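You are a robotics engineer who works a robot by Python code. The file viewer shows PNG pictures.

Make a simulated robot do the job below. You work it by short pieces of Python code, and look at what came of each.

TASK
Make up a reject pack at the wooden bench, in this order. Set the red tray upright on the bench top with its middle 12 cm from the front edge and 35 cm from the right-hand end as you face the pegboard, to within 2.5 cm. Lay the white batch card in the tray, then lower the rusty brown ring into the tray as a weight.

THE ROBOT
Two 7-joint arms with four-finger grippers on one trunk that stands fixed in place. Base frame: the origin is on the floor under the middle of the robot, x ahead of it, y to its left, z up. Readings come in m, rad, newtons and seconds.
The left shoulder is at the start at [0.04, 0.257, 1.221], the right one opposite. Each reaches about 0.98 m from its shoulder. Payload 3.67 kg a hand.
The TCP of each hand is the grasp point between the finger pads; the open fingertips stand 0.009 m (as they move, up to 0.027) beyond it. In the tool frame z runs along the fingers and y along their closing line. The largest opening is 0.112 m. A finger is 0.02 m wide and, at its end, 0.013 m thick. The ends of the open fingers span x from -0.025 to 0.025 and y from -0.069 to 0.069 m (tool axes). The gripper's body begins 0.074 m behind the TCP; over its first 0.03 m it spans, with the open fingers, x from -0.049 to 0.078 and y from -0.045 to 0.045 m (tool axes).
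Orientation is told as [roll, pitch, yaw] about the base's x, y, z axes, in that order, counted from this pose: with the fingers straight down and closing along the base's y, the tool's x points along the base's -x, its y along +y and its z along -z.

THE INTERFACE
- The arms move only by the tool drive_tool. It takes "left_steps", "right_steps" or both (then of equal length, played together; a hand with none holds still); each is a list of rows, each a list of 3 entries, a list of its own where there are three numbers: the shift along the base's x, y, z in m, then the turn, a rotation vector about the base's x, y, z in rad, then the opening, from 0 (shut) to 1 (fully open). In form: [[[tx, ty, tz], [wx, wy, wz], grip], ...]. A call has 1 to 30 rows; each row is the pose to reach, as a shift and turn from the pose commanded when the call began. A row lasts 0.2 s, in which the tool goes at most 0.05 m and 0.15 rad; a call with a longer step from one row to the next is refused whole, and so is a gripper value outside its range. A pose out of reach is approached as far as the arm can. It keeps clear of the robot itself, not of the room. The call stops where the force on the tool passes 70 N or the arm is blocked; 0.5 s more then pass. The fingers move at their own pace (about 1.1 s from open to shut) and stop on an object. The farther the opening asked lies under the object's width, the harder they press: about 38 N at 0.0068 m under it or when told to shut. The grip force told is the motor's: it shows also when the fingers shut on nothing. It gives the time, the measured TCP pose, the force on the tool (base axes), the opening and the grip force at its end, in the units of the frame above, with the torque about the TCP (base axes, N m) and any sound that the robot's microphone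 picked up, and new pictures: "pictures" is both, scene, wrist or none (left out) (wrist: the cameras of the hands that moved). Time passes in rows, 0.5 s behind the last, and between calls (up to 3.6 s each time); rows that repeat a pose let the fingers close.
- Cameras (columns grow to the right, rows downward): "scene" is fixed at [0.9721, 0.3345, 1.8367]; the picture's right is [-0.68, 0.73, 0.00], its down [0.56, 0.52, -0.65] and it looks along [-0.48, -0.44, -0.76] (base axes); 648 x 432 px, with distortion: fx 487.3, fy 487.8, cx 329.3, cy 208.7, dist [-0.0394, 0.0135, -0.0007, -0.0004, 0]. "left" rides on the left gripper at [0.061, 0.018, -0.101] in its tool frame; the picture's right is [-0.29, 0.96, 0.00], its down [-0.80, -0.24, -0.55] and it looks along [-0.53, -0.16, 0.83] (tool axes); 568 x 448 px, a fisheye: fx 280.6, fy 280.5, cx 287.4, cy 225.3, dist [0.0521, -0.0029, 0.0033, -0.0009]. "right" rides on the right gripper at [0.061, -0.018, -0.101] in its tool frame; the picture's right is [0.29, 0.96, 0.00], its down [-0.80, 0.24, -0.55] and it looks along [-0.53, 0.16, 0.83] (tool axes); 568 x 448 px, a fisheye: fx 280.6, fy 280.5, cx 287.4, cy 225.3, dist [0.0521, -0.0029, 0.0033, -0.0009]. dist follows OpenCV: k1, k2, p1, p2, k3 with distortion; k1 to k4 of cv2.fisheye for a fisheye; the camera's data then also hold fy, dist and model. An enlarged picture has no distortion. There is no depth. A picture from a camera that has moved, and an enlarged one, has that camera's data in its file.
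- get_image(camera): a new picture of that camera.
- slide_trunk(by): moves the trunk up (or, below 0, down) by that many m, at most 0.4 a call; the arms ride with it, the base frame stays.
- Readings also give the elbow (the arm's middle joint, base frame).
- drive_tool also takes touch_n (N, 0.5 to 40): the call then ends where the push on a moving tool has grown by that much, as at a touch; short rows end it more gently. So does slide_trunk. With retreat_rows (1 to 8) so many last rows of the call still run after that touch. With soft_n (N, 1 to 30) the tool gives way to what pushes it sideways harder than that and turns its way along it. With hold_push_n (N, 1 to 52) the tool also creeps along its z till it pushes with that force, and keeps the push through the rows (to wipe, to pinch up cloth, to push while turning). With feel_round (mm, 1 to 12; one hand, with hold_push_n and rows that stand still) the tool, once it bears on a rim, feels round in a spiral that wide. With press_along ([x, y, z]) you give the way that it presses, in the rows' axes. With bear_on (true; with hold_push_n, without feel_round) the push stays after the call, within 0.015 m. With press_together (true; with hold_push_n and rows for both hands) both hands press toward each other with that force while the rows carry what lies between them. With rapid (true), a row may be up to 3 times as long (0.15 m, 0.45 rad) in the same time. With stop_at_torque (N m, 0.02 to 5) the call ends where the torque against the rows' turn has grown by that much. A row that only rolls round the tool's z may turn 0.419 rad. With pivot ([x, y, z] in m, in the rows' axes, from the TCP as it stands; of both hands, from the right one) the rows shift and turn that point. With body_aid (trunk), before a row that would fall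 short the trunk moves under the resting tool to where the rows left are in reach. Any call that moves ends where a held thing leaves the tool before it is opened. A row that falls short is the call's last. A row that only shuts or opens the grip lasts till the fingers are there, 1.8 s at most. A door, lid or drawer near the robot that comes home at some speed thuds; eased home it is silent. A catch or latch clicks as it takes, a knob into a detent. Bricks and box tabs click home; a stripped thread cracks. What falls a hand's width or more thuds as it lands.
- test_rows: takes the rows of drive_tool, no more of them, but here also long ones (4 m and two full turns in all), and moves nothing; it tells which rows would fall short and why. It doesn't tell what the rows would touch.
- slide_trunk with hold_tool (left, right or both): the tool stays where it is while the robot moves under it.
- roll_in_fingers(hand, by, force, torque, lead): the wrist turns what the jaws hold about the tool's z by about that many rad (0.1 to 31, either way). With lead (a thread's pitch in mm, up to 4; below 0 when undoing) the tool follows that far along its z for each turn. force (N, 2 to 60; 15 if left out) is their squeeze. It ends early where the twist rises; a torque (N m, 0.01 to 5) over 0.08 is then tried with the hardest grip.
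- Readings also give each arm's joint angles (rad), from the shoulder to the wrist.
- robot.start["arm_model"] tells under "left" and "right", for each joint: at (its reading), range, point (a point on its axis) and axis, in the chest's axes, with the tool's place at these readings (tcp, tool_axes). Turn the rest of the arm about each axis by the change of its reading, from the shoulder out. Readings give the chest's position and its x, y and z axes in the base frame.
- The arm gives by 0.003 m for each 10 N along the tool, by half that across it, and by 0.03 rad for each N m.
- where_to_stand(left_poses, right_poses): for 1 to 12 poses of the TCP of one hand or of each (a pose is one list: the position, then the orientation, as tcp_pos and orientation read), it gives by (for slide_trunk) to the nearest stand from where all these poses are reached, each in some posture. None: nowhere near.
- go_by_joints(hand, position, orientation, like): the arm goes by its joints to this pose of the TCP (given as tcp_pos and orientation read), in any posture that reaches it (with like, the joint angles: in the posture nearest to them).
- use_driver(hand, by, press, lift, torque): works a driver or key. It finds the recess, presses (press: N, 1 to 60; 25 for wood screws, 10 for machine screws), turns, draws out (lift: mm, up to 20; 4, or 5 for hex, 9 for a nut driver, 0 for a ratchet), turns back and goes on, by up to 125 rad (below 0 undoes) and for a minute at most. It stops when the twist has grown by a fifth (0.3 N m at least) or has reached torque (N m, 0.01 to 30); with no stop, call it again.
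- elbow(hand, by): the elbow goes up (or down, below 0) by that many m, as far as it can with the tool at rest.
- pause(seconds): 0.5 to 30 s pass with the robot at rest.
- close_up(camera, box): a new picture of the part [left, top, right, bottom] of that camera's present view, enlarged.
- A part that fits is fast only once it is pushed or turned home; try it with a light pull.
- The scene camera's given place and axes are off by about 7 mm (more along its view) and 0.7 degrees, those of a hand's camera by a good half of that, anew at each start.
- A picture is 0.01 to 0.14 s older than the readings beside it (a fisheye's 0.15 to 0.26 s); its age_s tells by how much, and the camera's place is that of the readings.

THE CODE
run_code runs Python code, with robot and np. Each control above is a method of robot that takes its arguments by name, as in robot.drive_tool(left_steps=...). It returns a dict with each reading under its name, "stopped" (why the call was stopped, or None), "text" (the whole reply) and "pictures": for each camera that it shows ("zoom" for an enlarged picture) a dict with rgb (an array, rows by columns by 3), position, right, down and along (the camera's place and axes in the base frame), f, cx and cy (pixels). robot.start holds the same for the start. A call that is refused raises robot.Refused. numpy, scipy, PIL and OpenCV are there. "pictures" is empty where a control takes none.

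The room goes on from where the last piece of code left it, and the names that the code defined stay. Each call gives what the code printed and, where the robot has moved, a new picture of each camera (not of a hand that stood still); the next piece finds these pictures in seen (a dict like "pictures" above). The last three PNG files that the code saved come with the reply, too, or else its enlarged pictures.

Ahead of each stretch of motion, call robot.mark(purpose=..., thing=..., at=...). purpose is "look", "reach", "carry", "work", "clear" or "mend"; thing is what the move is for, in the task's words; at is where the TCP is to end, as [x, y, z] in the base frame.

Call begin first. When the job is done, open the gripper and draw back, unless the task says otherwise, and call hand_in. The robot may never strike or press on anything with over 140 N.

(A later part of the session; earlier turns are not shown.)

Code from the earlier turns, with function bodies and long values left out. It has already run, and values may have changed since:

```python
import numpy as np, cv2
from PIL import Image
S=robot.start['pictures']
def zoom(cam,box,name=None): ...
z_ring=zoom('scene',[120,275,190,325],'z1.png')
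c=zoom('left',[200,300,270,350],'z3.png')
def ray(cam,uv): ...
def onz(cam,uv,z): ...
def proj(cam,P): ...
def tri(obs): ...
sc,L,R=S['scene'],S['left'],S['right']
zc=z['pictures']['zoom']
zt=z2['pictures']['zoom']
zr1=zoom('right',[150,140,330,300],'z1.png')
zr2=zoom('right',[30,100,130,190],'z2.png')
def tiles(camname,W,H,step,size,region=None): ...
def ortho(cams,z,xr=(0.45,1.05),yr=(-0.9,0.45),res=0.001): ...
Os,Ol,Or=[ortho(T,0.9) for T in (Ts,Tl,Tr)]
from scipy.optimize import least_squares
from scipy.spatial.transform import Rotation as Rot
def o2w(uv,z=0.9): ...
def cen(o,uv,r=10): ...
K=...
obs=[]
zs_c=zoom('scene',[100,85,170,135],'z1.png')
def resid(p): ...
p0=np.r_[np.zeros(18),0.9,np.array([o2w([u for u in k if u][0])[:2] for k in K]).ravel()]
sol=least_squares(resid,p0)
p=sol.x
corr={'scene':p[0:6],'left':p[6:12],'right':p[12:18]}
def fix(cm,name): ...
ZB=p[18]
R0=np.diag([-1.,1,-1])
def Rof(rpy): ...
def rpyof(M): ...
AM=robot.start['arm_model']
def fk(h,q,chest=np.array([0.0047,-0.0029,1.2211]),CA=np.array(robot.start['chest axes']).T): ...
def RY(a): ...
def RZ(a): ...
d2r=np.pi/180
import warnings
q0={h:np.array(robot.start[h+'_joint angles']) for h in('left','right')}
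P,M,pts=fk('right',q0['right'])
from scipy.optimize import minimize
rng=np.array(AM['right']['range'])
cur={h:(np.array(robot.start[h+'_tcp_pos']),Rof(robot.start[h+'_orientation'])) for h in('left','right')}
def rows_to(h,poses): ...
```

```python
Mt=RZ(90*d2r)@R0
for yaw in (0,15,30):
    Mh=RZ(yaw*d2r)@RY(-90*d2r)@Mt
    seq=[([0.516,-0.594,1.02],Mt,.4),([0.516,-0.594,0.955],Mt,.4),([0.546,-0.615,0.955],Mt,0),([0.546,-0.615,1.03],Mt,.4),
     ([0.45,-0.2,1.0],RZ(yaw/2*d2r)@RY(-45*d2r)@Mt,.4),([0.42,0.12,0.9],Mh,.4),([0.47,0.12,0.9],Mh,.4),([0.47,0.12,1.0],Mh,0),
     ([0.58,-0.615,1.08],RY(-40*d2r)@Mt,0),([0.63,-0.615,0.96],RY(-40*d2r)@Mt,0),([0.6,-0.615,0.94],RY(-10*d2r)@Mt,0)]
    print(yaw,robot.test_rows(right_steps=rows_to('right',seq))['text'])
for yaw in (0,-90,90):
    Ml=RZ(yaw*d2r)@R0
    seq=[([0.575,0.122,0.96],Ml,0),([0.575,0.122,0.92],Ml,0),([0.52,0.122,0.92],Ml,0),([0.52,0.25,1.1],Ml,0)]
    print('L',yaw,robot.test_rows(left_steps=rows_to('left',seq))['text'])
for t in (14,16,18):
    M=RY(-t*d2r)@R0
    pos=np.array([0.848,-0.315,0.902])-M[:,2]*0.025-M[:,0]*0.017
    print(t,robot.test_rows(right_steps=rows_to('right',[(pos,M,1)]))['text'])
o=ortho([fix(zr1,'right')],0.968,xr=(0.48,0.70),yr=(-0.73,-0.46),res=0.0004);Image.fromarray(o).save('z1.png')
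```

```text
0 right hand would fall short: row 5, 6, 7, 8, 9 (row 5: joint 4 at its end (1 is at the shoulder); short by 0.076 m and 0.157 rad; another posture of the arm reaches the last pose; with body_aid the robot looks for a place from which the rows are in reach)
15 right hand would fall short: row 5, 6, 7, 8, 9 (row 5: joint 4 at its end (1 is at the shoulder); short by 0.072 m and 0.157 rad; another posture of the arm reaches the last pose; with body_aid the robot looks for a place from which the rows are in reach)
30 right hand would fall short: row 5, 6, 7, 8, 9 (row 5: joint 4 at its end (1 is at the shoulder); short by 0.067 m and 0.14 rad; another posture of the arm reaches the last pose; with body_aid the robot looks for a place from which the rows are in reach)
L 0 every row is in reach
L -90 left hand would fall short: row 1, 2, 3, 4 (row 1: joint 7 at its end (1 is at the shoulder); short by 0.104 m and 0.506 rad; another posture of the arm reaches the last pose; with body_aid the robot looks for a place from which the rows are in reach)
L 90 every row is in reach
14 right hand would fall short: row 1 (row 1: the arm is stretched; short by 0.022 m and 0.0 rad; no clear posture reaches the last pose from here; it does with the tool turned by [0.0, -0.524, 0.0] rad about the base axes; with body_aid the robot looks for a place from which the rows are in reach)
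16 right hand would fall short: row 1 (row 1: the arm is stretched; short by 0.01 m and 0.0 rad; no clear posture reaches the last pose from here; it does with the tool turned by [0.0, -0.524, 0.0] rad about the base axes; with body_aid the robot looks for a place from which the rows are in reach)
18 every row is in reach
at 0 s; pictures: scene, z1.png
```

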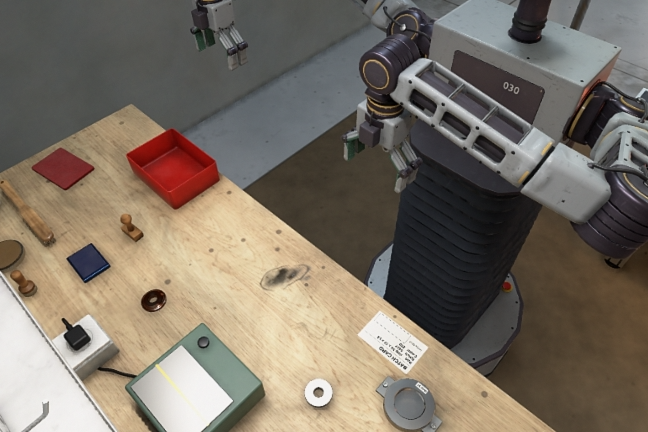

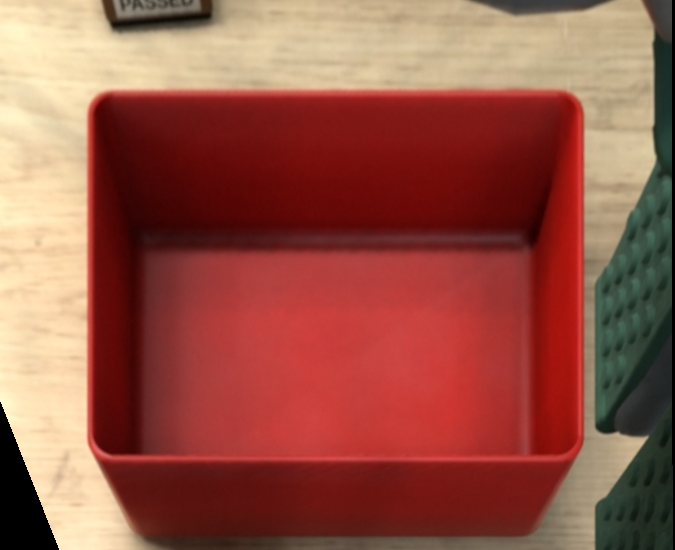

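```python
for yaw in (0,15,30):
    Mh=RZ(yaw*d2r)@RY(-90*d2r)@Mt
    seq=[([0.516,-0.594,1.02],Mt,.4),([0.546,-0.615,0.955],Mt,0),([0.546,-0.615,1.03],Mt,.4),
     ([0.54,-0.3,1.0],RZ(yaw/2*d2r)@RY(-40*d2r)@Mt,.4),([0.48,-0.1,0.97],RZ(yaw*d2r)@RY(-75*d2r)@Mt,.4),([0.43,0.12,0.9],Mh,.4),([0.47,0.12,0.9],Mh,.4),([0.47,0.12,0.97],Mh,0),
     ([0.56,-0.25,1.04],RY(-55*d2r)@Mt,0),([0.58,-0.615,1.06],RY(-40*d2r)@Mt,0),([0.63,-0.615,0.96],RY(-40*d2r)@Mt,0),([0.6,-0.615,0.94],RY(-10*d2r)@Mt,0),
     ([0.6,-0.615,1.04],RY(-10*d2r)@Mt,0),([0.85,-0.315,1.0],RY(-20*d2r)@R0,0),([0.855,-0.315,0.93],RY(-20*d2r)@R0,0)]
    print(yaw,robot.test_rows(right_steps=rows_to('right',seq))['text'])
```

```text
0 every row is in reach
15 every row is in reach
30 every row is in reach
at 0 s; pictures: scene
```

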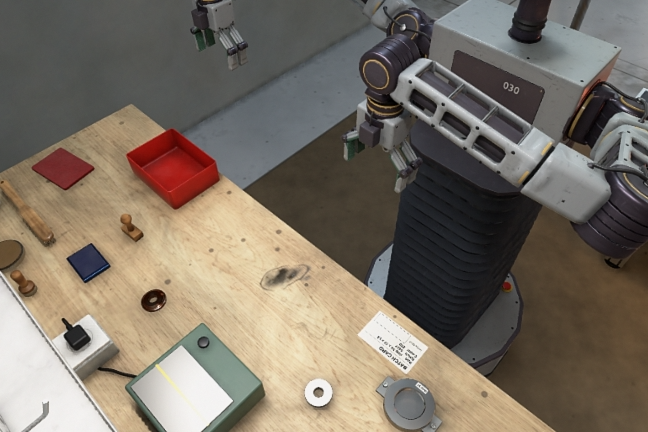

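```python
from scipy.interpolate import PchipInterpolator
from scipy.spatial.transform import RotationSpline, Slerp
grip={'left':1.0,'right':1.0}
def dense(h,wps):
    P=np.array([cur[h][0]]+[w[0] for w in wps],float);Ms=[cur[h][1]]+[w[1] for w in wps];G=np.array([grip[h]]+[w[2] for w in wps],float)
    Rs=Rot.from_matrix(np.array(Ms))
    seg=np.maximum(np.maximum(np.linalg.norm(np.diff(P,axis=0),axis=1)/0.05,(Rs[1:]*Rs[:-1].inv()).magnitude()/0.15),1e-3)
    s=np.r_[0,np.cumsum(seg)];u=np.linspace(0,s[-1],600);u[-1]=s[-1]
    return PchipInterpolator(s,P)(u),Slerp(s,Rs)(u),np.interp(u,s,G)
def path(h,wps,v=0.044,w=0.135,n=None,ease=True):
    P,Rs,G=dense(h,wps)
    c=np.r_[0,np.cumsum(np.maximum(np.maximum(np.linalg.norm(np.diff(P,axis=0),axis=1)/v,(Rs[1:]*Rs[:-1].inv()).magnitude()/w),1e-9))]
    def wts(k):
        a=np.ones(k)
        if ease and k>=3: a[0]=0.55;a[-1]=0.35
        if ease and k>=5: a[-2]=0.7
        return a
    k=1
    while wts(k).sum()<c[-1]: k+=1
    if n: k=max(k,n)
    t=np.cumsum(wts(k));t=t/t[-1]*c[-1]
    idx=np.clip(np.searchsorted(c,t),0,len(c)-1);idx[-1]=len(c)-1
    return [(P[i],Rs[int(i)].as_matrix(),float(np.clip(G[i],0,1))) for i in idx]
last=None
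def run(right=None,left=None,**kw):
    global last
    a={h:ps for h,ps in (('right',right),('left',left)) if ps}
    n=max(len(v) for v in a.values())
    a={h:list(ps)+[ps[-1]]*(n-len(ps)) for h,ps in a.items()}
    for i in range(0,n,30):
        r=robot.drive_tool(**{h+'_steps':rows_to(h,ps[i:i+30]) for h,ps in a.items()},**kw);last=r
        for h,ps in a.items():
            e=ps[i:i+30][-1];grip[h]=e[2]
            cur[h]=(np.array(r[h+'_tcp_pos']),Rof(r[h+'_orientation'])) if r['stopped'] else (np.array(e[0],float),e[1])
        if r['stopped']: break
    print(r['text']);return r
G=np.array([0.5165,-0.594,0.960])
ps=path('right',[(G+[0,0,0.06],Mt,0.4),(G,Mt,0.4)]);print(len(ps))
robot.mark(purpose='reach',thing='red tray',at=list(G))
r=run(right=ps)
```

```text
15
time: 4.2
left_tcp_pos: [0.4273, -0.0522, 1.1886]
left_orientation: [0.001, 0.003, -0.001]
left_wrist_force: [-0.4, -0.1, 0.2]
left_ft_torque: [0.01, 0.03, 0.03]
left_grip_width: 0.112
left_gripper_force: 0.0
left_joint angles: [1.848, 0.321, -1.382, 1.777, -1.253, 1.778, -1.627]
left_elbow: [0.3724, 0.3339, 1.3205]
right_tcp_pos: [0.5147, -0.5944, 0.962]
right_orientation: [0.0, -0.003, 1.57]
right_wrist_force: [1.4, 0.0, -0.5]
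right_ft_torque: [-0.03, -0.02, -0.02]
right_grip_width: 0.0443
right_gripper_force: 0.1
right_joint angles: [-0.555, 1.861, 0.265, 1.567, 1.829, -1.267, -1.497]
right_elbow: [0.1248, -0.591, 1.2954]
right joints allow a turn about the tool's z of: [4.887, -1.396]
trunk travel left (down, up): [-0.342, 0.172]
chest position: [0.0049, -0.0033, 1.2206]
chest axes: [[1.0, 0.0, -0.0041], [0.0, 1.0, 0.0023], [0.0041, -0.0023, 1.0]]
at 4 s; pictures: scene, right
```

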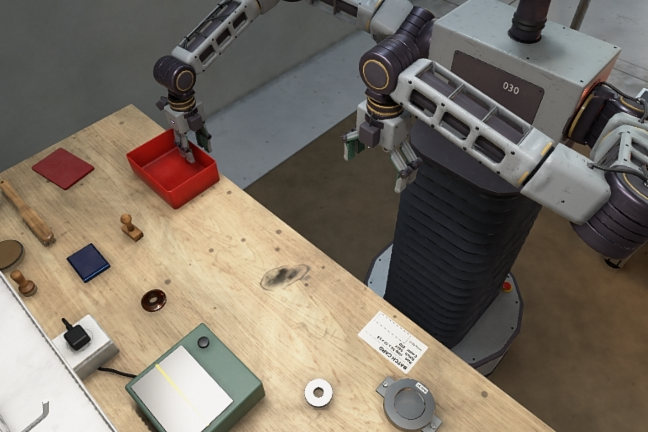

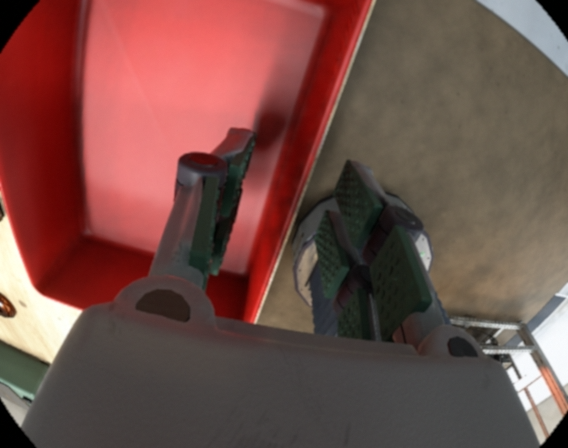

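```python
r=run(right=[(G,Mt,0.0)])
D=np.array([0.6205-0.5896,-0.614+0.5942,0])
robot.mark(purpose='carry',thing='red tray',at=list(G+D))
r=run(right=[(G+[0,0,0.008],Mt,0),(G+D*0.2+[0,0,0.016],Mt,0),(G+D*0.6+[0,0,0.018],Mt,0),(G+D*0.92+[0,0,0.014],Mt,0),(G+D+[0,0,0.008],Mt,0)])
_=zoom('scene',[100,100,230,220],'z1.png')
```

```text
time: 5.1
left_tcp_pos: [0.4274, -0.0522, 1.1885]
left_orientation: [0.001, 0.003, -0.001]
left_wrist_force: [0.3, -0.3, 0.1]
left_mean force: [-0.22, 0.05, -0.01]
left_ft_torque: [-0.04, 0.0, -0.03]
left_grip_width: 0.112
left_gripper_force: 0.1
left_joint angles: [1.848, 0.321, -1.382, 1.777, -1.253, 1.778, -1.627]
left_elbow: [0.3724, 0.3339, 1.3205]
right_tcp_pos: [0.5146, -0.5942, 0.9617]
right_orientation: [0.001, -0.005, 1.572]
right_wrist_force: [0.6, 0.8, 0.2]
right_mean force: [0.23, 0.14, 0.16]
right_ft_torque: [0.0, -0.05, 0.01]
right_grip_width: 0.0032
right_gripper_force: 35.2
right_joint angles: [-0.555, 1.861, 0.265, 1.566, 1.831, -1.269, -1.499]
right_elbow: [0.1248, -0.591, 1.2954]
right joints allow a turn about the tool's z of: [4.887, -1.396]
trunk travel left (down, up): [-0.342, 0.172]
chest position: [0.0051, -0.0033, 1.2206]
chest axes: [[1.0, 0.0, -0.0043], [0.0, 1.0, 0.0024], [0.0043, -0.0024, 1.0]]
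time: 6.4
left_tcp_pos: [0.4272, -0.0523, 1.1886]
left_orientation: [0.001, 0.003, -0.001]
left_wrist_force: [0.4, -0.3, 0.2]
left_ft_torque: [0.01, -0.03, 0.01]
left_grip_width: 0.112
left_gripper_force: 0.1
left_joint angles: [1.848, 0.321, -1.382, 1.778, -1.253, 1.778, -1.625]
left_elbow: [0.3724, 0.3339, 1.3205]
right_tcp_pos: [0.5473, -0.6145, 0.9696]
right_orientation: [0.001, -0.001, 1.573]
right_wrist_force: [0.4, 0.6, -1.5]
right_ft_torque: [0.02, 0.11, 0.01]
right_grip_width: 0.0032
right_gripper_force: 34.2
right_joint angles: [-0.717, 1.976, 0.356, 1.408, 1.951, -1.239, -1.587]
right_elbow: [0.1589, -0.575, 1.3126]
right joints allow a turn about the tool's z of: [4.887, -1.396]
trunk travel left (down, up): [-0.342, 0.172]
chest position: [0.0054, -0.0035, 1.2206]
chest axes: [[1.0, 0.0, -0.0045], [0.0, 1.0, 0.0025], [0.0045, -0.0025, 1.0]]
at 6 s; pictures: scene, right, z1.png
```

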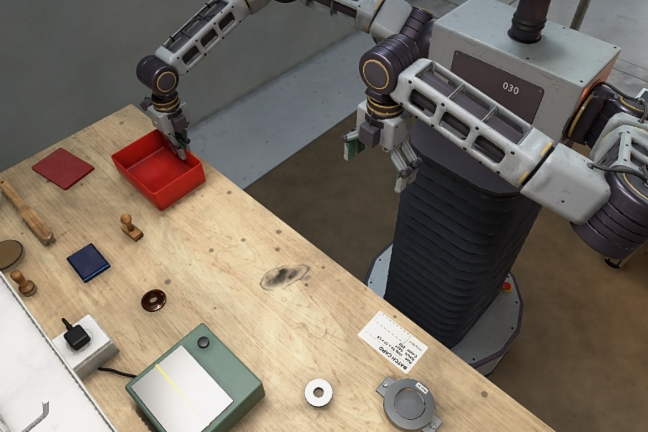

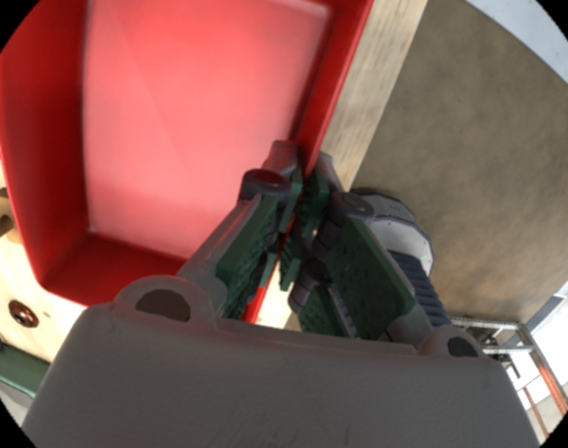

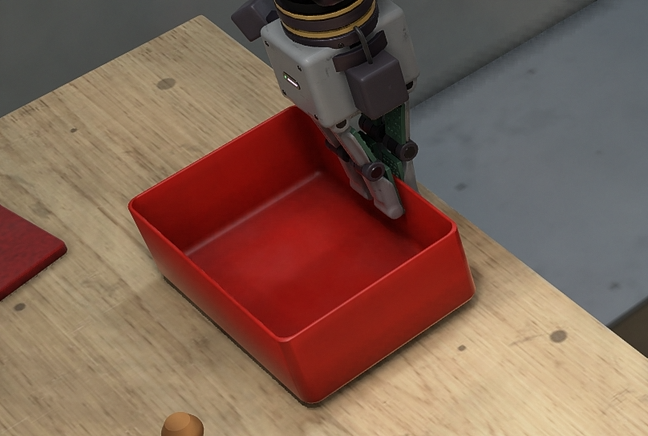

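```python
r=run(right=[(G+D+[0,0,0.004],Mt,0),(G+D+[0,0,0.001],Mt,0),(G+D+[0,0,-0.0005],Mt,0)],touch_n=4)
p=cur['right'][0].copy();Mc=cur['right'][1]
robot.mark(purpose='clear',thing='red tray',at=list(p+[0,0,0.07]))
r=run(right=[(p,Mc,0.35),(p+[0,0,0.02],Mt,0.35),(p+[0,0,0.052],Mt,0.35),(p+[0,0,0.07],Mt,0.35)])
zt2=zoom('scene',[100,100,230,220],'z1.png')
o=ortho([fix(zt2,'scene')],0.968,xr=(0.50,0.74),yr=(-0.75,-0.48),res=0.0004);Image.fromarray(o).save('z2.png')
```

```text
time: 7.3
left_tcp_pos: [0.4272, -0.0522, 1.1886]
left_orientation: [0.001, 0.003, -0.001]
left_wrist_force: [0.1, -0.5, 0.3]
left_ft_torque: [0.0, 0.05, 0.01]
left_grip_width: 0.112
left_gripper_force: 0.1
left_joint angles: [1.848, 0.321, -1.382, 1.777, -1.253, 1.778, -1.627]
left_elbow: [0.3724, 0.3339, 1.3205]
right_tcp_pos: [0.5464, -0.6126, 0.9612]
right_orientation: [-0.004, -0.006, 1.572]
right_wrist_force: [-0.8, 0.0, -0.6]
right_ft_torque: [0.13, -0.03, 0.04]
right_grip_width: 0.0032
right_gripper_force: 34.8
right_joint angles: [-0.733, 1.972, 0.358, 1.408, 1.953, -1.22, -1.587]
right_elbow: [0.1591, -0.5749, 1.3089]
right joints allow a turn about the tool's z of: [4.887, -1.396]
trunk travel left (down, up): [-0.342, 0.172]
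chest position: [0.0051, -0.0033, 1.2206]
chest axes: [[1.0, 0.0, -0.0043], [0.0, 1.0, 0.0024], [0.0043, -0.0024, 1.0]]
time: 9.0
left_tcp_pos: [0.4277, -0.0522, 1.1884]
left_orientation: [0.001, 0.003, -0.001]
left_wrist_force: [-0.1, 0.0, 0.9]
left_ft_torque: [0.01, -0.02, -0.01]
left_grip_width: 0.112
left_gripper_force: 0.0
left_joint angles: [1.847, 0.321, -1.382, 1.775, -1.253, 1.778, -1.627]
left_elbow: [0.3724, 0.3339, 1.3205]
right_tcp_pos: [0.5468, -0.6124, 1.0329]
right_orientation: [-0.005, -0.007, 1.573]
right_wrist_force: [-0.2, -0.1, -0.1]
right_ft_torque: [-0.05, 0.0, 0.03]
right_grip_width: 0.0389
right_gripper_force: 0.0
right_joint angles: [-0.59, 1.963, 0.363, 1.414, 1.943, -1.367, -1.583]
right_elbow: [0.1453, -0.5758, 1.3243]
right joints allow a turn about the tool's z of: [4.887, -1.396]
trunk travel left (down, up): [-0.342, 0.172]
chest position: [0.0052, -0.0032, 1.2206]
chest axes: [[1.0, 0.0, -0.0044], [0.0, 1.0, 0.0023], [0.0044, -0.0023, 1.0]]
at 9 s; pictures: scene, right, z1.png, z2.png
```

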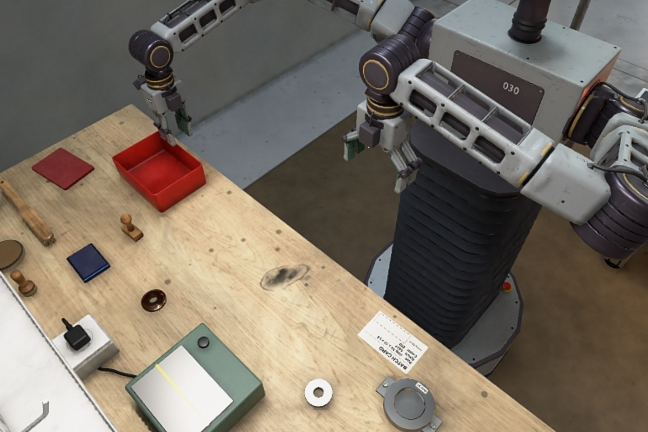

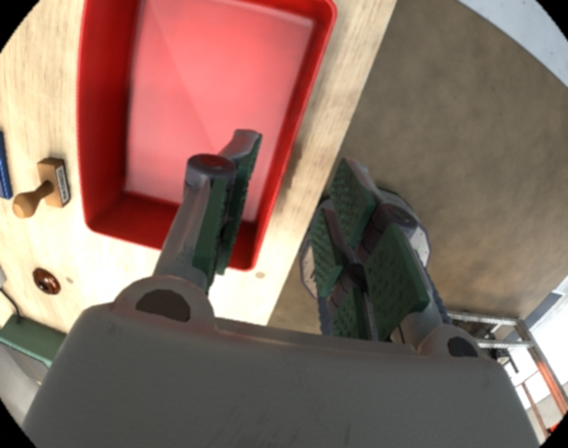

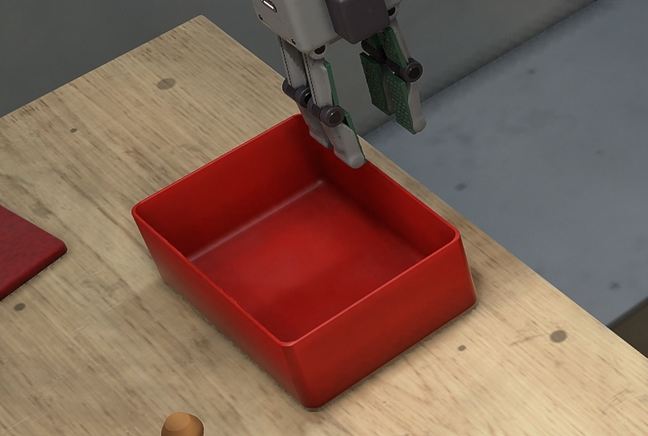

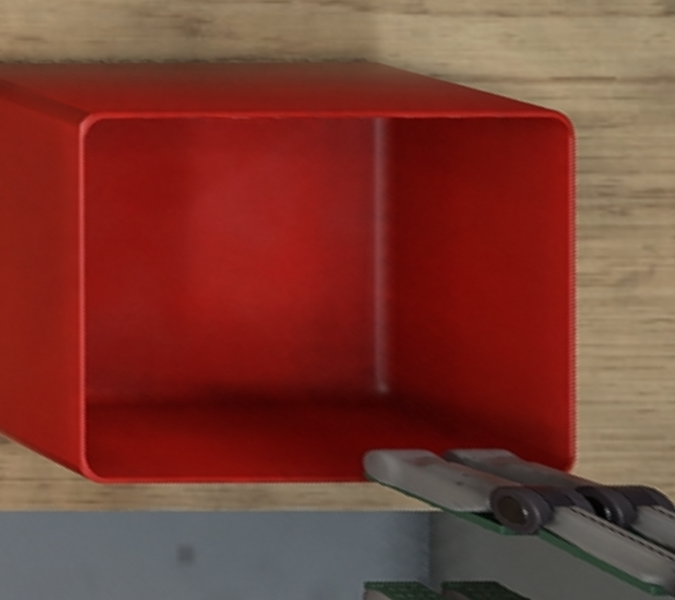

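```python
Ml=RZ(90*d2r)@R0
C=np.array([0.582,0.1227,0.934])
cur['left']=(np.array(last['left_tcp_pos']),Rof(last['left_orientation']))
ps=path('left',[(C+[-0.005,-0.005,0.05],Ml,0),(C,Ml,0)]);print(len(ps),robot.test_rows(left_steps=rows_to('left',ps))['text'])
robot.mark(purpose='reach',thing='white batch card',at=[0.582,0.1227,0.923])
r=run(left=ps)
r=run(left=[(C+[0,0,-0.002*i],Ml,0) for i in range(1,10)],touch_n=3)
_=zoom('scene',[330,270,460,390],'z1.png')
```

```text
15 every row is in reach
time: 13.0
left_tcp_pos: [0.58, 0.1225, 0.9362]
left_orientation: [-0.004, -0.008, 1.576]
left_wrist_force: [0.0, 0.2, -0.2]
left_ft_torque: [-0.03, 0.02, -0.01]
left_grip_width: 0.0003
left_gripper_force: 30.7
left_joint angles: [1.581, 0.649, -1.723, 1.669, -1.587, 1.428, -0.546]
left_elbow: [0.3389, 0.4423, 1.2165]
right_tcp_pos: [0.5467, -0.6124, 1.0326]
right_orientation: [-0.003, -0.007, 1.573]
right_wrist_force: [0.4, -0.8, -1.4]
right_ft_torque: [0.03, 0.01, -0.01]
right_grip_width: 0.0389
right_gripper_force: 0.1
right_joint angles: [-0.574, 1.979, 0.332, 1.414, 1.963, -1.356, -1.59]
right_elbow: [0.1493, -0.5765, 1.329]
left joints allow a turn about the tool's z of: [2.443, -3.491]
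trunk travel left (down, up): [-0.342, 0.172]
chest position: [0.0063, -0.0015, 1.2185]
chest axes: [[1.0, 0.0, -0.0047], [0.0, 1.0, 0.0016], [0.0047, -0.0016, 1.0]]
time: 15.0
left_tcp_pos: [0.581, 0.1258, 0.9253]
left_orientation: [-0.004, -0.006, 1.576]
left_wrist_force: [0.6, -0.7, 1.2]
left_ft_torque: [-0.05, -0.03, 0.01]
left_grip_width: 0.0003
left_gripper_force: 30.8
left_joint angles: [1.567, 0.648, -1.728, 1.662, -1.597, 1.414, -0.552]
left_elbow: [0.338, 0.4401, 1.212]
right_tcp_pos: [0.5467, -0.6126, 1.0325]
right_orientation: [-0.003, -0.007, 1.573]
right_wrist_force: [0.8, -0.1, 0.1]
right_ft_torque: [-0.05, -0.01, 0.02]
right_grip_width: 0.0389
right_gripper_force: 0.0
right_joint angles: [-0.574, 1.979, 0.332, 1.412, 1.965, -1.356, -1.592]
right_elbow: [0.1493, -0.5765, 1.329]
left joints allow a turn about the tool's z of: [2.443, -3.491]
trunk travel left (down, up): [-0.341, 0.173]
chest position: [0.0062, -0.0015, 1.2185]
chest axes: [[1.0, 0.0, -0.0046], [0.0, 1.0, 0.0017], [0.0046, -0.0017, 1.0]]
stopped in row 7 (left hand): the force on the tool changed by as much as was asked; the commanded pose now lies on the row's line, as far along as the tool got
at 15 s; pictures: scene, left, z1.png
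```

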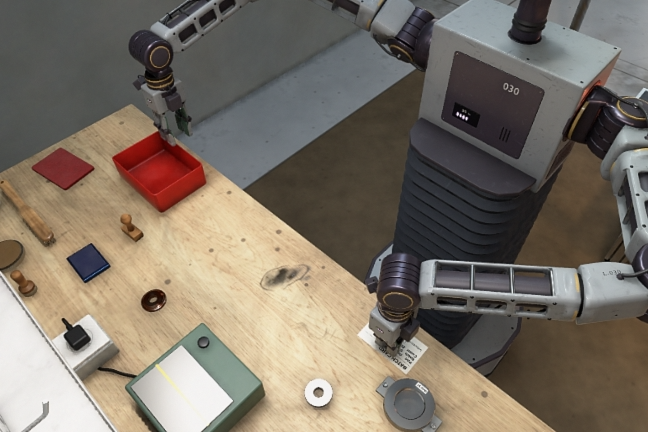

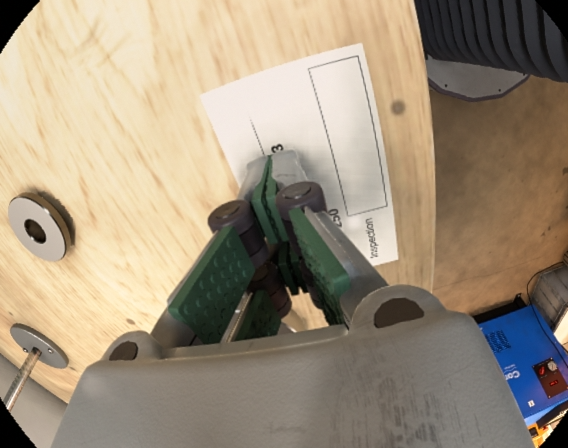

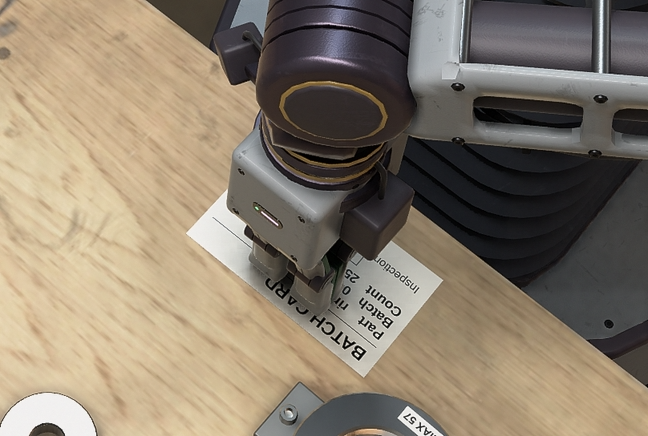

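```python
p,Mc=cur['left']
robot.mark(purpose='work',thing='white batch card',at=list(p+[-0.057,0,0]))
r=run(left=[(p+[-d,0,0],Mc,0) for d in (0.0,0.002,0.007,0.013,0.019,0.025)],hold_push_n=5)
cur['left']=(np.array(r['left_tcp_pos']),Rof(r['left_orientation']))
zz=zoom('scene',[330,270,460,390],'z1.png')
o=ortho([fix(zz,'scene')],ZB,xr=(0.42,0.66),yr=(0.0,0.27),res=0.0004);Image.fromarray(o).save('z2.png')
```

```text
time: 16.6
left_tcp_pos: [0.5554, 0.1239, 0.9254]
left_orientation: [-0.006, -0.005, 1.575]
left_wrist_force: [1.4, -0.6, 6.2]
left_ft_torque: [-0.08, -0.03, 0.01]
left_grip_width: 0.0003
left_gripper_force: 30.2
left_joint angles: [1.567, 0.689, -1.73, 1.756, -1.614, 1.41, -0.496]
left_elbow: [0.3293, 0.4556, 1.2167]
right_tcp_pos: [0.5464, -0.6124, 1.0328]
right_orientation: [-0.005, -0.007, 1.573]
right_wrist_force: [-0.2, 0.3, -0.3]
right_ft_torque: [0.03, 0.0, -0.04]
right_grip_width: 0.0389
right_gripper_force: 0.1
right_joint angles: [-0.574, 1.979, 0.332, 1.412, 1.965, -1.356, -1.592]
right_elbow: [0.1493, -0.5765, 1.329]
left joints allow a turn about the tool's z of: [2.443, -3.491]
trunk travel left (down, up): [-0.341, 0.173]
chest position: [0.0059, -0.0014, 1.2185]
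chest axes: [[1.0, 0.0, -0.0043], [0.0, 1.0, 0.0016], [0.0043, -0.0016, 1.0]]
at 17 s; pictures: scene, left, z1.png, z2.png
```

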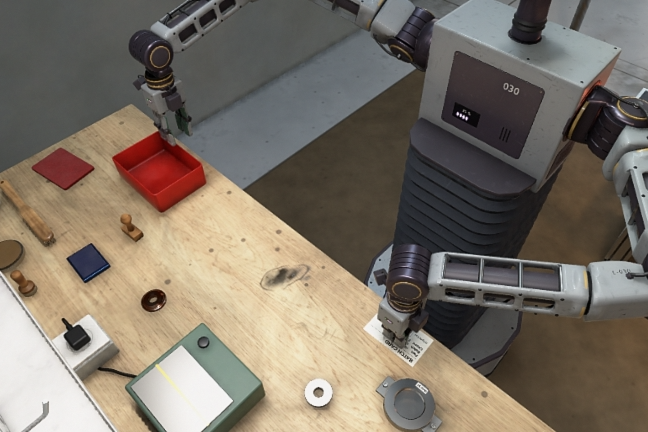

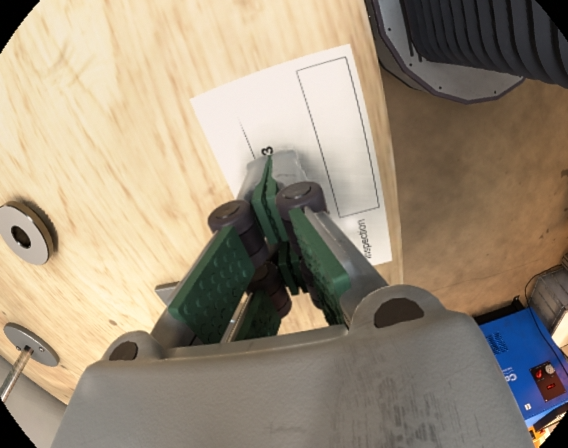

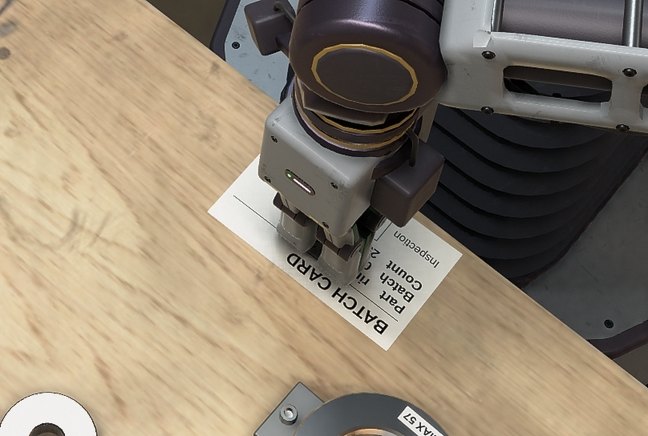

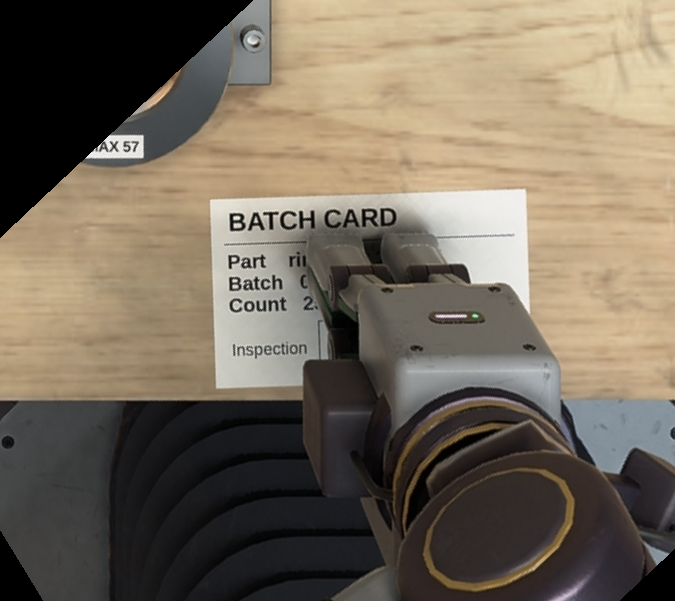

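```python
p,Mc=cur['left']
r=run(left=[(p+[-d,0,0],RZ(-0.03*d/0.037)@Mc,0) for d in (0.003,0.008,0.014,0.020,0.026,0.031,0.035,0.037)],hold_push_n=6)
cur['left']=(np.array(r['left_tcp_pos']),Rof(r['left_orientation']))
zz=zoom('scene',[340,275,470,395],'z1.png')
o=ortho([fix(zz,'scene')],ZB,xr=(0.42,0.66),yr=(0.0,0.27),res=0.0004);Image.fromarray(o).save('z2.png')
lc=robot.get_image(camera='left')['pictures']['left']
o=ortho([fix(lc,'left')],ZB,xr=(0.42,0.66),yr=(0.0,0.27),res=0.0004);Image.fromarray(o).save('z3.png')
```

```text
time: 18.6
left_tcp_pos: [0.5187, 0.1249, 0.9256]
left_orientation: [-0.003, -0.003, 1.548]
left_wrist_force: [3.2, -0.9, 6.3]
left_ft_torque: [-0.03, -0.02, 0.04]
left_grip_width: 0.0003
left_gripper_force: 30.9
left_joint angles: [1.567, 0.747, -1.733, 1.883, -1.632, 1.41, -0.452]
left_elbow: [0.3208, 0.4695, 1.2112]
right_tcp_pos: [0.5465, -0.6125, 1.0327]
right_orientation: [-0.003, -0.007, 1.573]
right_wrist_force: [0.6, -0.4, 0.6]
right_ft_torque: [0.0, 0.0, 0.01]
right_grip_width: 0.0389
right_gripper_force: 0.0
right_joint angles: [-0.576, 1.981, 0.332, 1.412, 1.965, -1.354, -1.592]
right_elbow: [0.1493, -0.5765, 1.329]
left joints allow a turn about the tool's z of: [2.443, -3.491]
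trunk travel left (down, up): [-0.341, 0.173]
chest position: [0.0058, -0.0016, 1.2185]
chest axes: [[1.0, 0.0, -0.0043], [0.0, 1.0, 0.0017], [0.0043, -0.0017, 1.0]]
at 19 s; pictures: scene, left, z1.png, z2.png, z3.png
```

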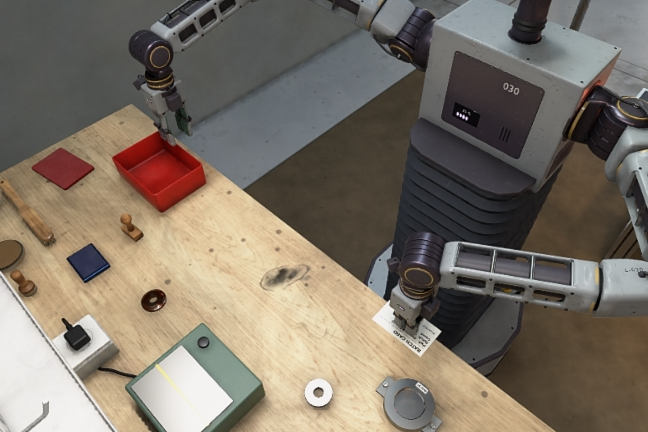

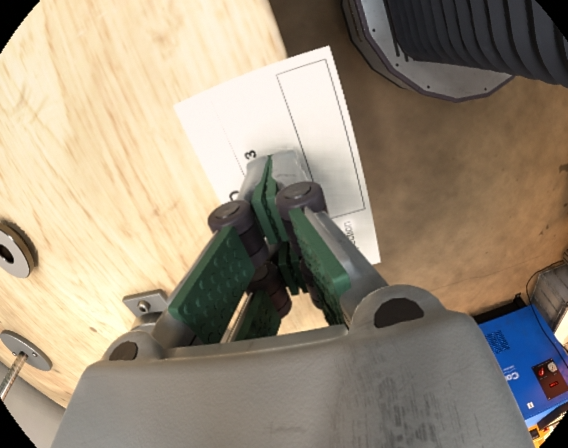

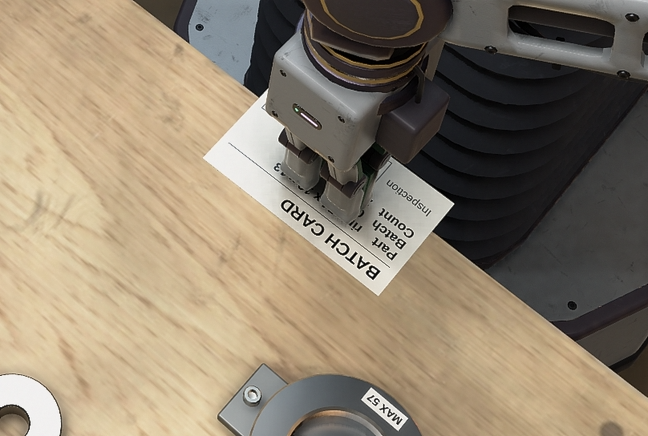

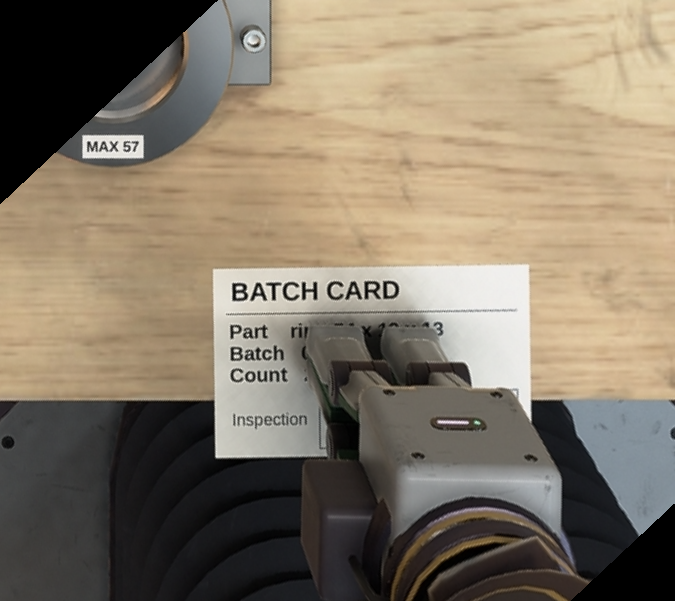

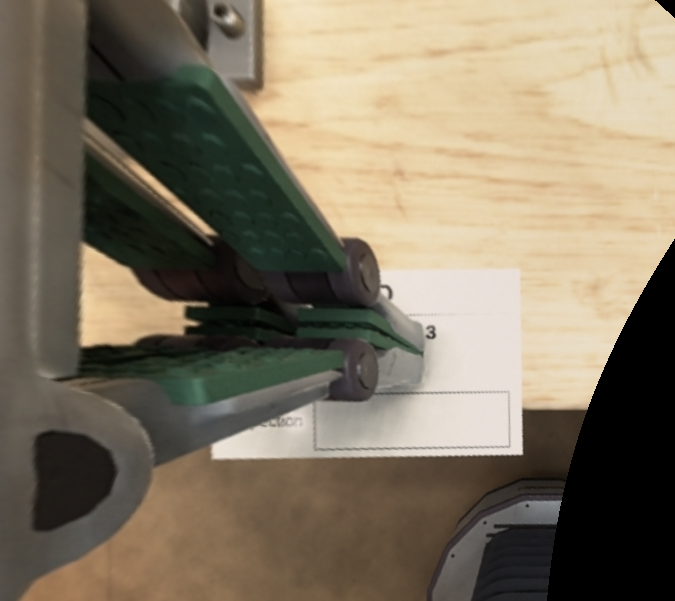

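```python
cur['right']=(np.array(last['right_tcp_pos']),Rof(last['right_orientation']))
Mh=RY(-90*d2r)@Mt
PRE=np.array([0.435,0.1225,0.900])
wp=[([0.54,-0.33,1.02],RY(-40*d2r)@Mt,.3),([0.465,-0.08,0.96],RY(-78*d2r)@Mt,.25),([0.435,0.04,0.912],RY(-88*d2r)@Mt,.25),(PRE,Mh,.25)]
ps=path('right',wp);print(len(ps))
print(robot.test_rows(right_steps=rows_to('right',ps+[(PRE+[0.031,0,0],Mh,0.25)]))['text'])
for P,M,g in ps: print(P,P+M[:,2]*0.027,P-M[:,2]*0.2215)
```

```text
19
right hand would fall short: row 12, 13, 14, 15, 16, 17, 18, 19, 20 (row 12: joint 1, 2, 4 at its end (1 is at the shoulder); short by 0.013 m and 0.035 rad; another posture of the arm reaches the last pose; with body_aid the robot looks for a place from which the rows are in reach)
[ 0.5464 -0.5875  1.0326] [ 0.5481 -0.5873  1.0056] [ 0.5326 -0.5889  1.2536]
[ 0.5461 -0.5443  1.0318] [ 0.5506 -0.5442  1.0052] [ 0.5094 -0.5455  1.2503]
[ 0.5454 -0.5003  1.0304] [ 0.5527 -0.5002  1.0044] [ 0.4856 -0.5013  1.2437]
[ 0.5445 -0.4567  1.0284] [ 0.5545 -0.4566  1.0033] [ 0.4622 -0.4575  1.2341]
[ 0.5432 -0.4136  1.0259] [ 0.5559 -0.4135  1.0021] [ 0.4395 -0.4141  1.2216]
[ 0.5417 -0.3697  1.023 ] [ 0.5568 -0.3697  1.0007] [ 0.417  -0.3699  1.2061]
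[ 0.5398 -0.3263  1.0197] [ 0.5574 -0.3263  0.9992] [ 0.3958 -0.3263  1.188 ]
[ 0.5339 -0.2834  1.0144] [ 0.5536 -0.2834  0.9959] [ 0.3721 -0.2834  1.1657]
[ 0.5225 -0.2412  1.0062] [ 0.5442 -0.2412  0.9901] [ 0.345  -0.2412  1.1387]
[ 0.5087 -0.2017  0.9966] [ 0.5319 -0.2017  0.9827] [ 0.3184 -0.2017  1.1098]
[ 0.4936 -0.1626  0.9855] [ 0.5181 -0.1626  0.9742] [ 0.2925 -0.1626  1.0782]
[ 0.4785 -0.1225  0.9733] [ 0.5041 -0.1225  0.9647] [ 0.2686 -0.1225  1.0438]
[ 0.4657 -0.0826  0.9608] [ 0.4921 -0.0826  0.955 ] [ 0.2494 -0.0826  1.0084]
[ 0.4534 -0.0433  0.9454] [ 0.4801 -0.0433  0.9412] [ 0.2346 -0.0433  0.9798]
[ 0.4416 -0.0057  0.9277] [ 0.4685 -0.0057  0.925 ] [ 0.2212 -0.0057  0.9499]
[0.4351 0.0341 0.9134] [0.4621 0.0341 0.9122] [0.2138 0.0341 0.9229]
[0.435  0.0774 0.905 ] [0.462  0.0774 0.9045] [0.2135 0.0774 0.9092]
[0.435  0.1082 0.9011] [0.462  0.1082 0.9009] [0.2135 0.1082 0.9024]
[0.435  0.1225 0.9   ] [0.462  0.1225 0.9   ] [0.2135 0.1225 0.9   ]
at 19 s; pictures: scene
```

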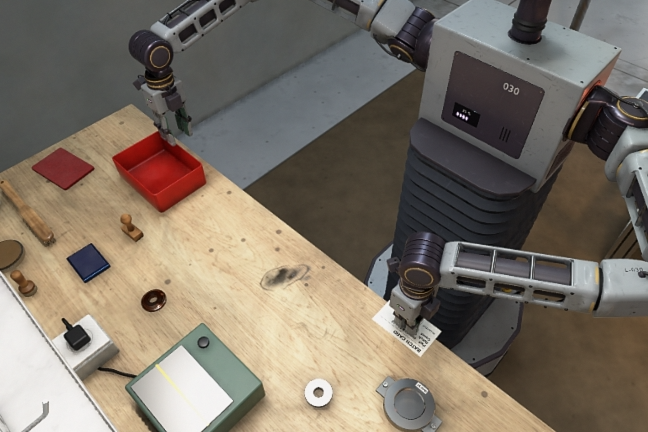

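```python
def T(name,wp,ext):
    ps=path('right',wp)
    print(name,len(ps),robot.test_rows(right_steps=rows_to('right',ps+ext))['text']);return ps
res={}
for yaw in (0,15,30):
    Y=lambda f:RZ(yaw*f*d2r)
    M_=Y(1)@Mh
    ext=[(PRE+[0.031,0,0],M_,0.25),(PRE+[0.031,0,0.05],M_,0),([0.56,-0.25,1.04],RY(-55*d2r)@Mt,0),([0.58,-0.615,1.06],RY(-40*d2r)@Mt,0),([0.63,-0.615,0.96],RY(-40*d2r)@Mt,0)]
    res[yaw,'a']=T((yaw,'a'),[([0.54,-0.3,1.0],Y(.5)@RY(-40*d2r)@Mt,.3),([0.48,-0.1,0.97],Y(1)@RY(-75*d2r)@Mt,.25),([0.437,0.04,0.915],Y(1)@RY(-88*d2r)@Mt,.25),(PRE,M_,.25)],ext)
    res[yaw,'b']=T((yaw,'b'),[([0.54,-0.35,1.02],Y(.3)@RY(-20*d2r)@Mt,.3),([0.48,-0.1,0.97],Y(1)@RY(-55*d2r)@Mt,.25),([0.437,0.04,0.92],Y(1)@RY(-78*d2r)@Mt,.25),(PRE,M_,.25)],ext)
    res[yaw,'c']=T((yaw,'c'),[([0.50,-0.42,1.01],Y(.3)@RY(-10*d2r)@Mt,.3),([0.44,-0.2,0.93],Y(.6)@RY(-35*d2r)@Mt,.25),([0.435,0.02,0.90],Y(1)@RY(-72*d2r)@Mt,.25),(PRE,M_,.25)],ext)
```

```text
(0, 'a') 19 right hand would fall short: row 12, 13, 14, 15, 16, 17, 18, 19, 20, 21, 22 (row 12: joint 1, 2 at its end (1 is at the shoulder); short by 0.013 m and 0.035 rad; another posture of the arm reaches the last pose; with body_aid the robot looks for a place from which the rows are in reach)
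(0, 'b') 19 right hand would fall short: row 13, 14, 15, 16, 17, 18, 19, 20, 21, 22 (row 13: joint 1, 2 at its end (1 is at the shoulder); short by 0.02 m and 0.052 rad; another posture of the arm reaches the last pose; with body_aid the robot looks for a place from which the rows are in reach)
(0, 'c') 19 right hand would fall short: row 11, 13, 14, 15, 16, 17, 18, 19, 20, 21, 22 (row 11: joint 4 at its end (1 is at the shoulder); short by 0.021 m and 0.052 rad; another posture of the arm reaches the last pose; with body_aid the robot looks for a place from which the rows are in reach)
(15, 'a') 19 right hand would fall short: row 13, 14, 15, 16, 17, 18, 19, 20, 21, 22 (row 13: joint 1, 2 at its end (1 is at the shoulder); short by 0.023 m and 0.052 rad; another posture of the arm reaches the last pose; with body_aid the robot looks for a place from which the rows are in reach)
(15, 'b') 19 right hand would fall short: row 14, 15, 16, 17, 18, 19, 20, 21, 22 (row 14: joint 1, 2 at its end (1 is at the shoulder); short by 0.032 m and 0.07 rad; another posture of the arm reaches the last pose; with body_aid the robot looks for a place from which the rows are in reach)
(15, 'c') 19 right hand would fall short: row 11, 12, 13, 14, 15, 16, 17, 18, 19, 20, 21, 22 (row 11: joint 4 at its end (1 is at the shoulder); short by 0.033 m and 0.087 rad; another posture of the arm reaches the last pose; with body_aid the robot looks for a place from which the rows are in reach)
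(30, 'a') 19 right hand would fall short: row 14, 15, 16, 17, 18, 19, 20, 21, 22 (row 14: joint 1, 2 at its end (1 is at the shoulder); short by 0.032 m and 0.052 rad; another posture of the arm reaches the last pose; with body_aid the robot looks for a place from which the rows are in reach)
(30, 'b') 19 right hand would fall short: row 15, 16, 17, 18, 19, 20, 21, 22 (row 15: joint 1, 2 at its end (1 is at the shoulder); short by 0.044 m and 0.105 rad; another posture of the arm reaches the last pose; with body_aid the robot looks for a place from which the rows are in reach)
(30, 'c') 19 right hand would fall short: row 11, 12, 13, 14, 15, 16, 17, 18, 19, 20, 21, 22 (row 11: joint 4 at its end (1 is at the shoulder); short by 0.02 m and 0.052 rad; another posture of the arm reaches the last pose; with body_aid the robot looks for a place from which the rows are in reach)
at 19 s; pictures: scene
```

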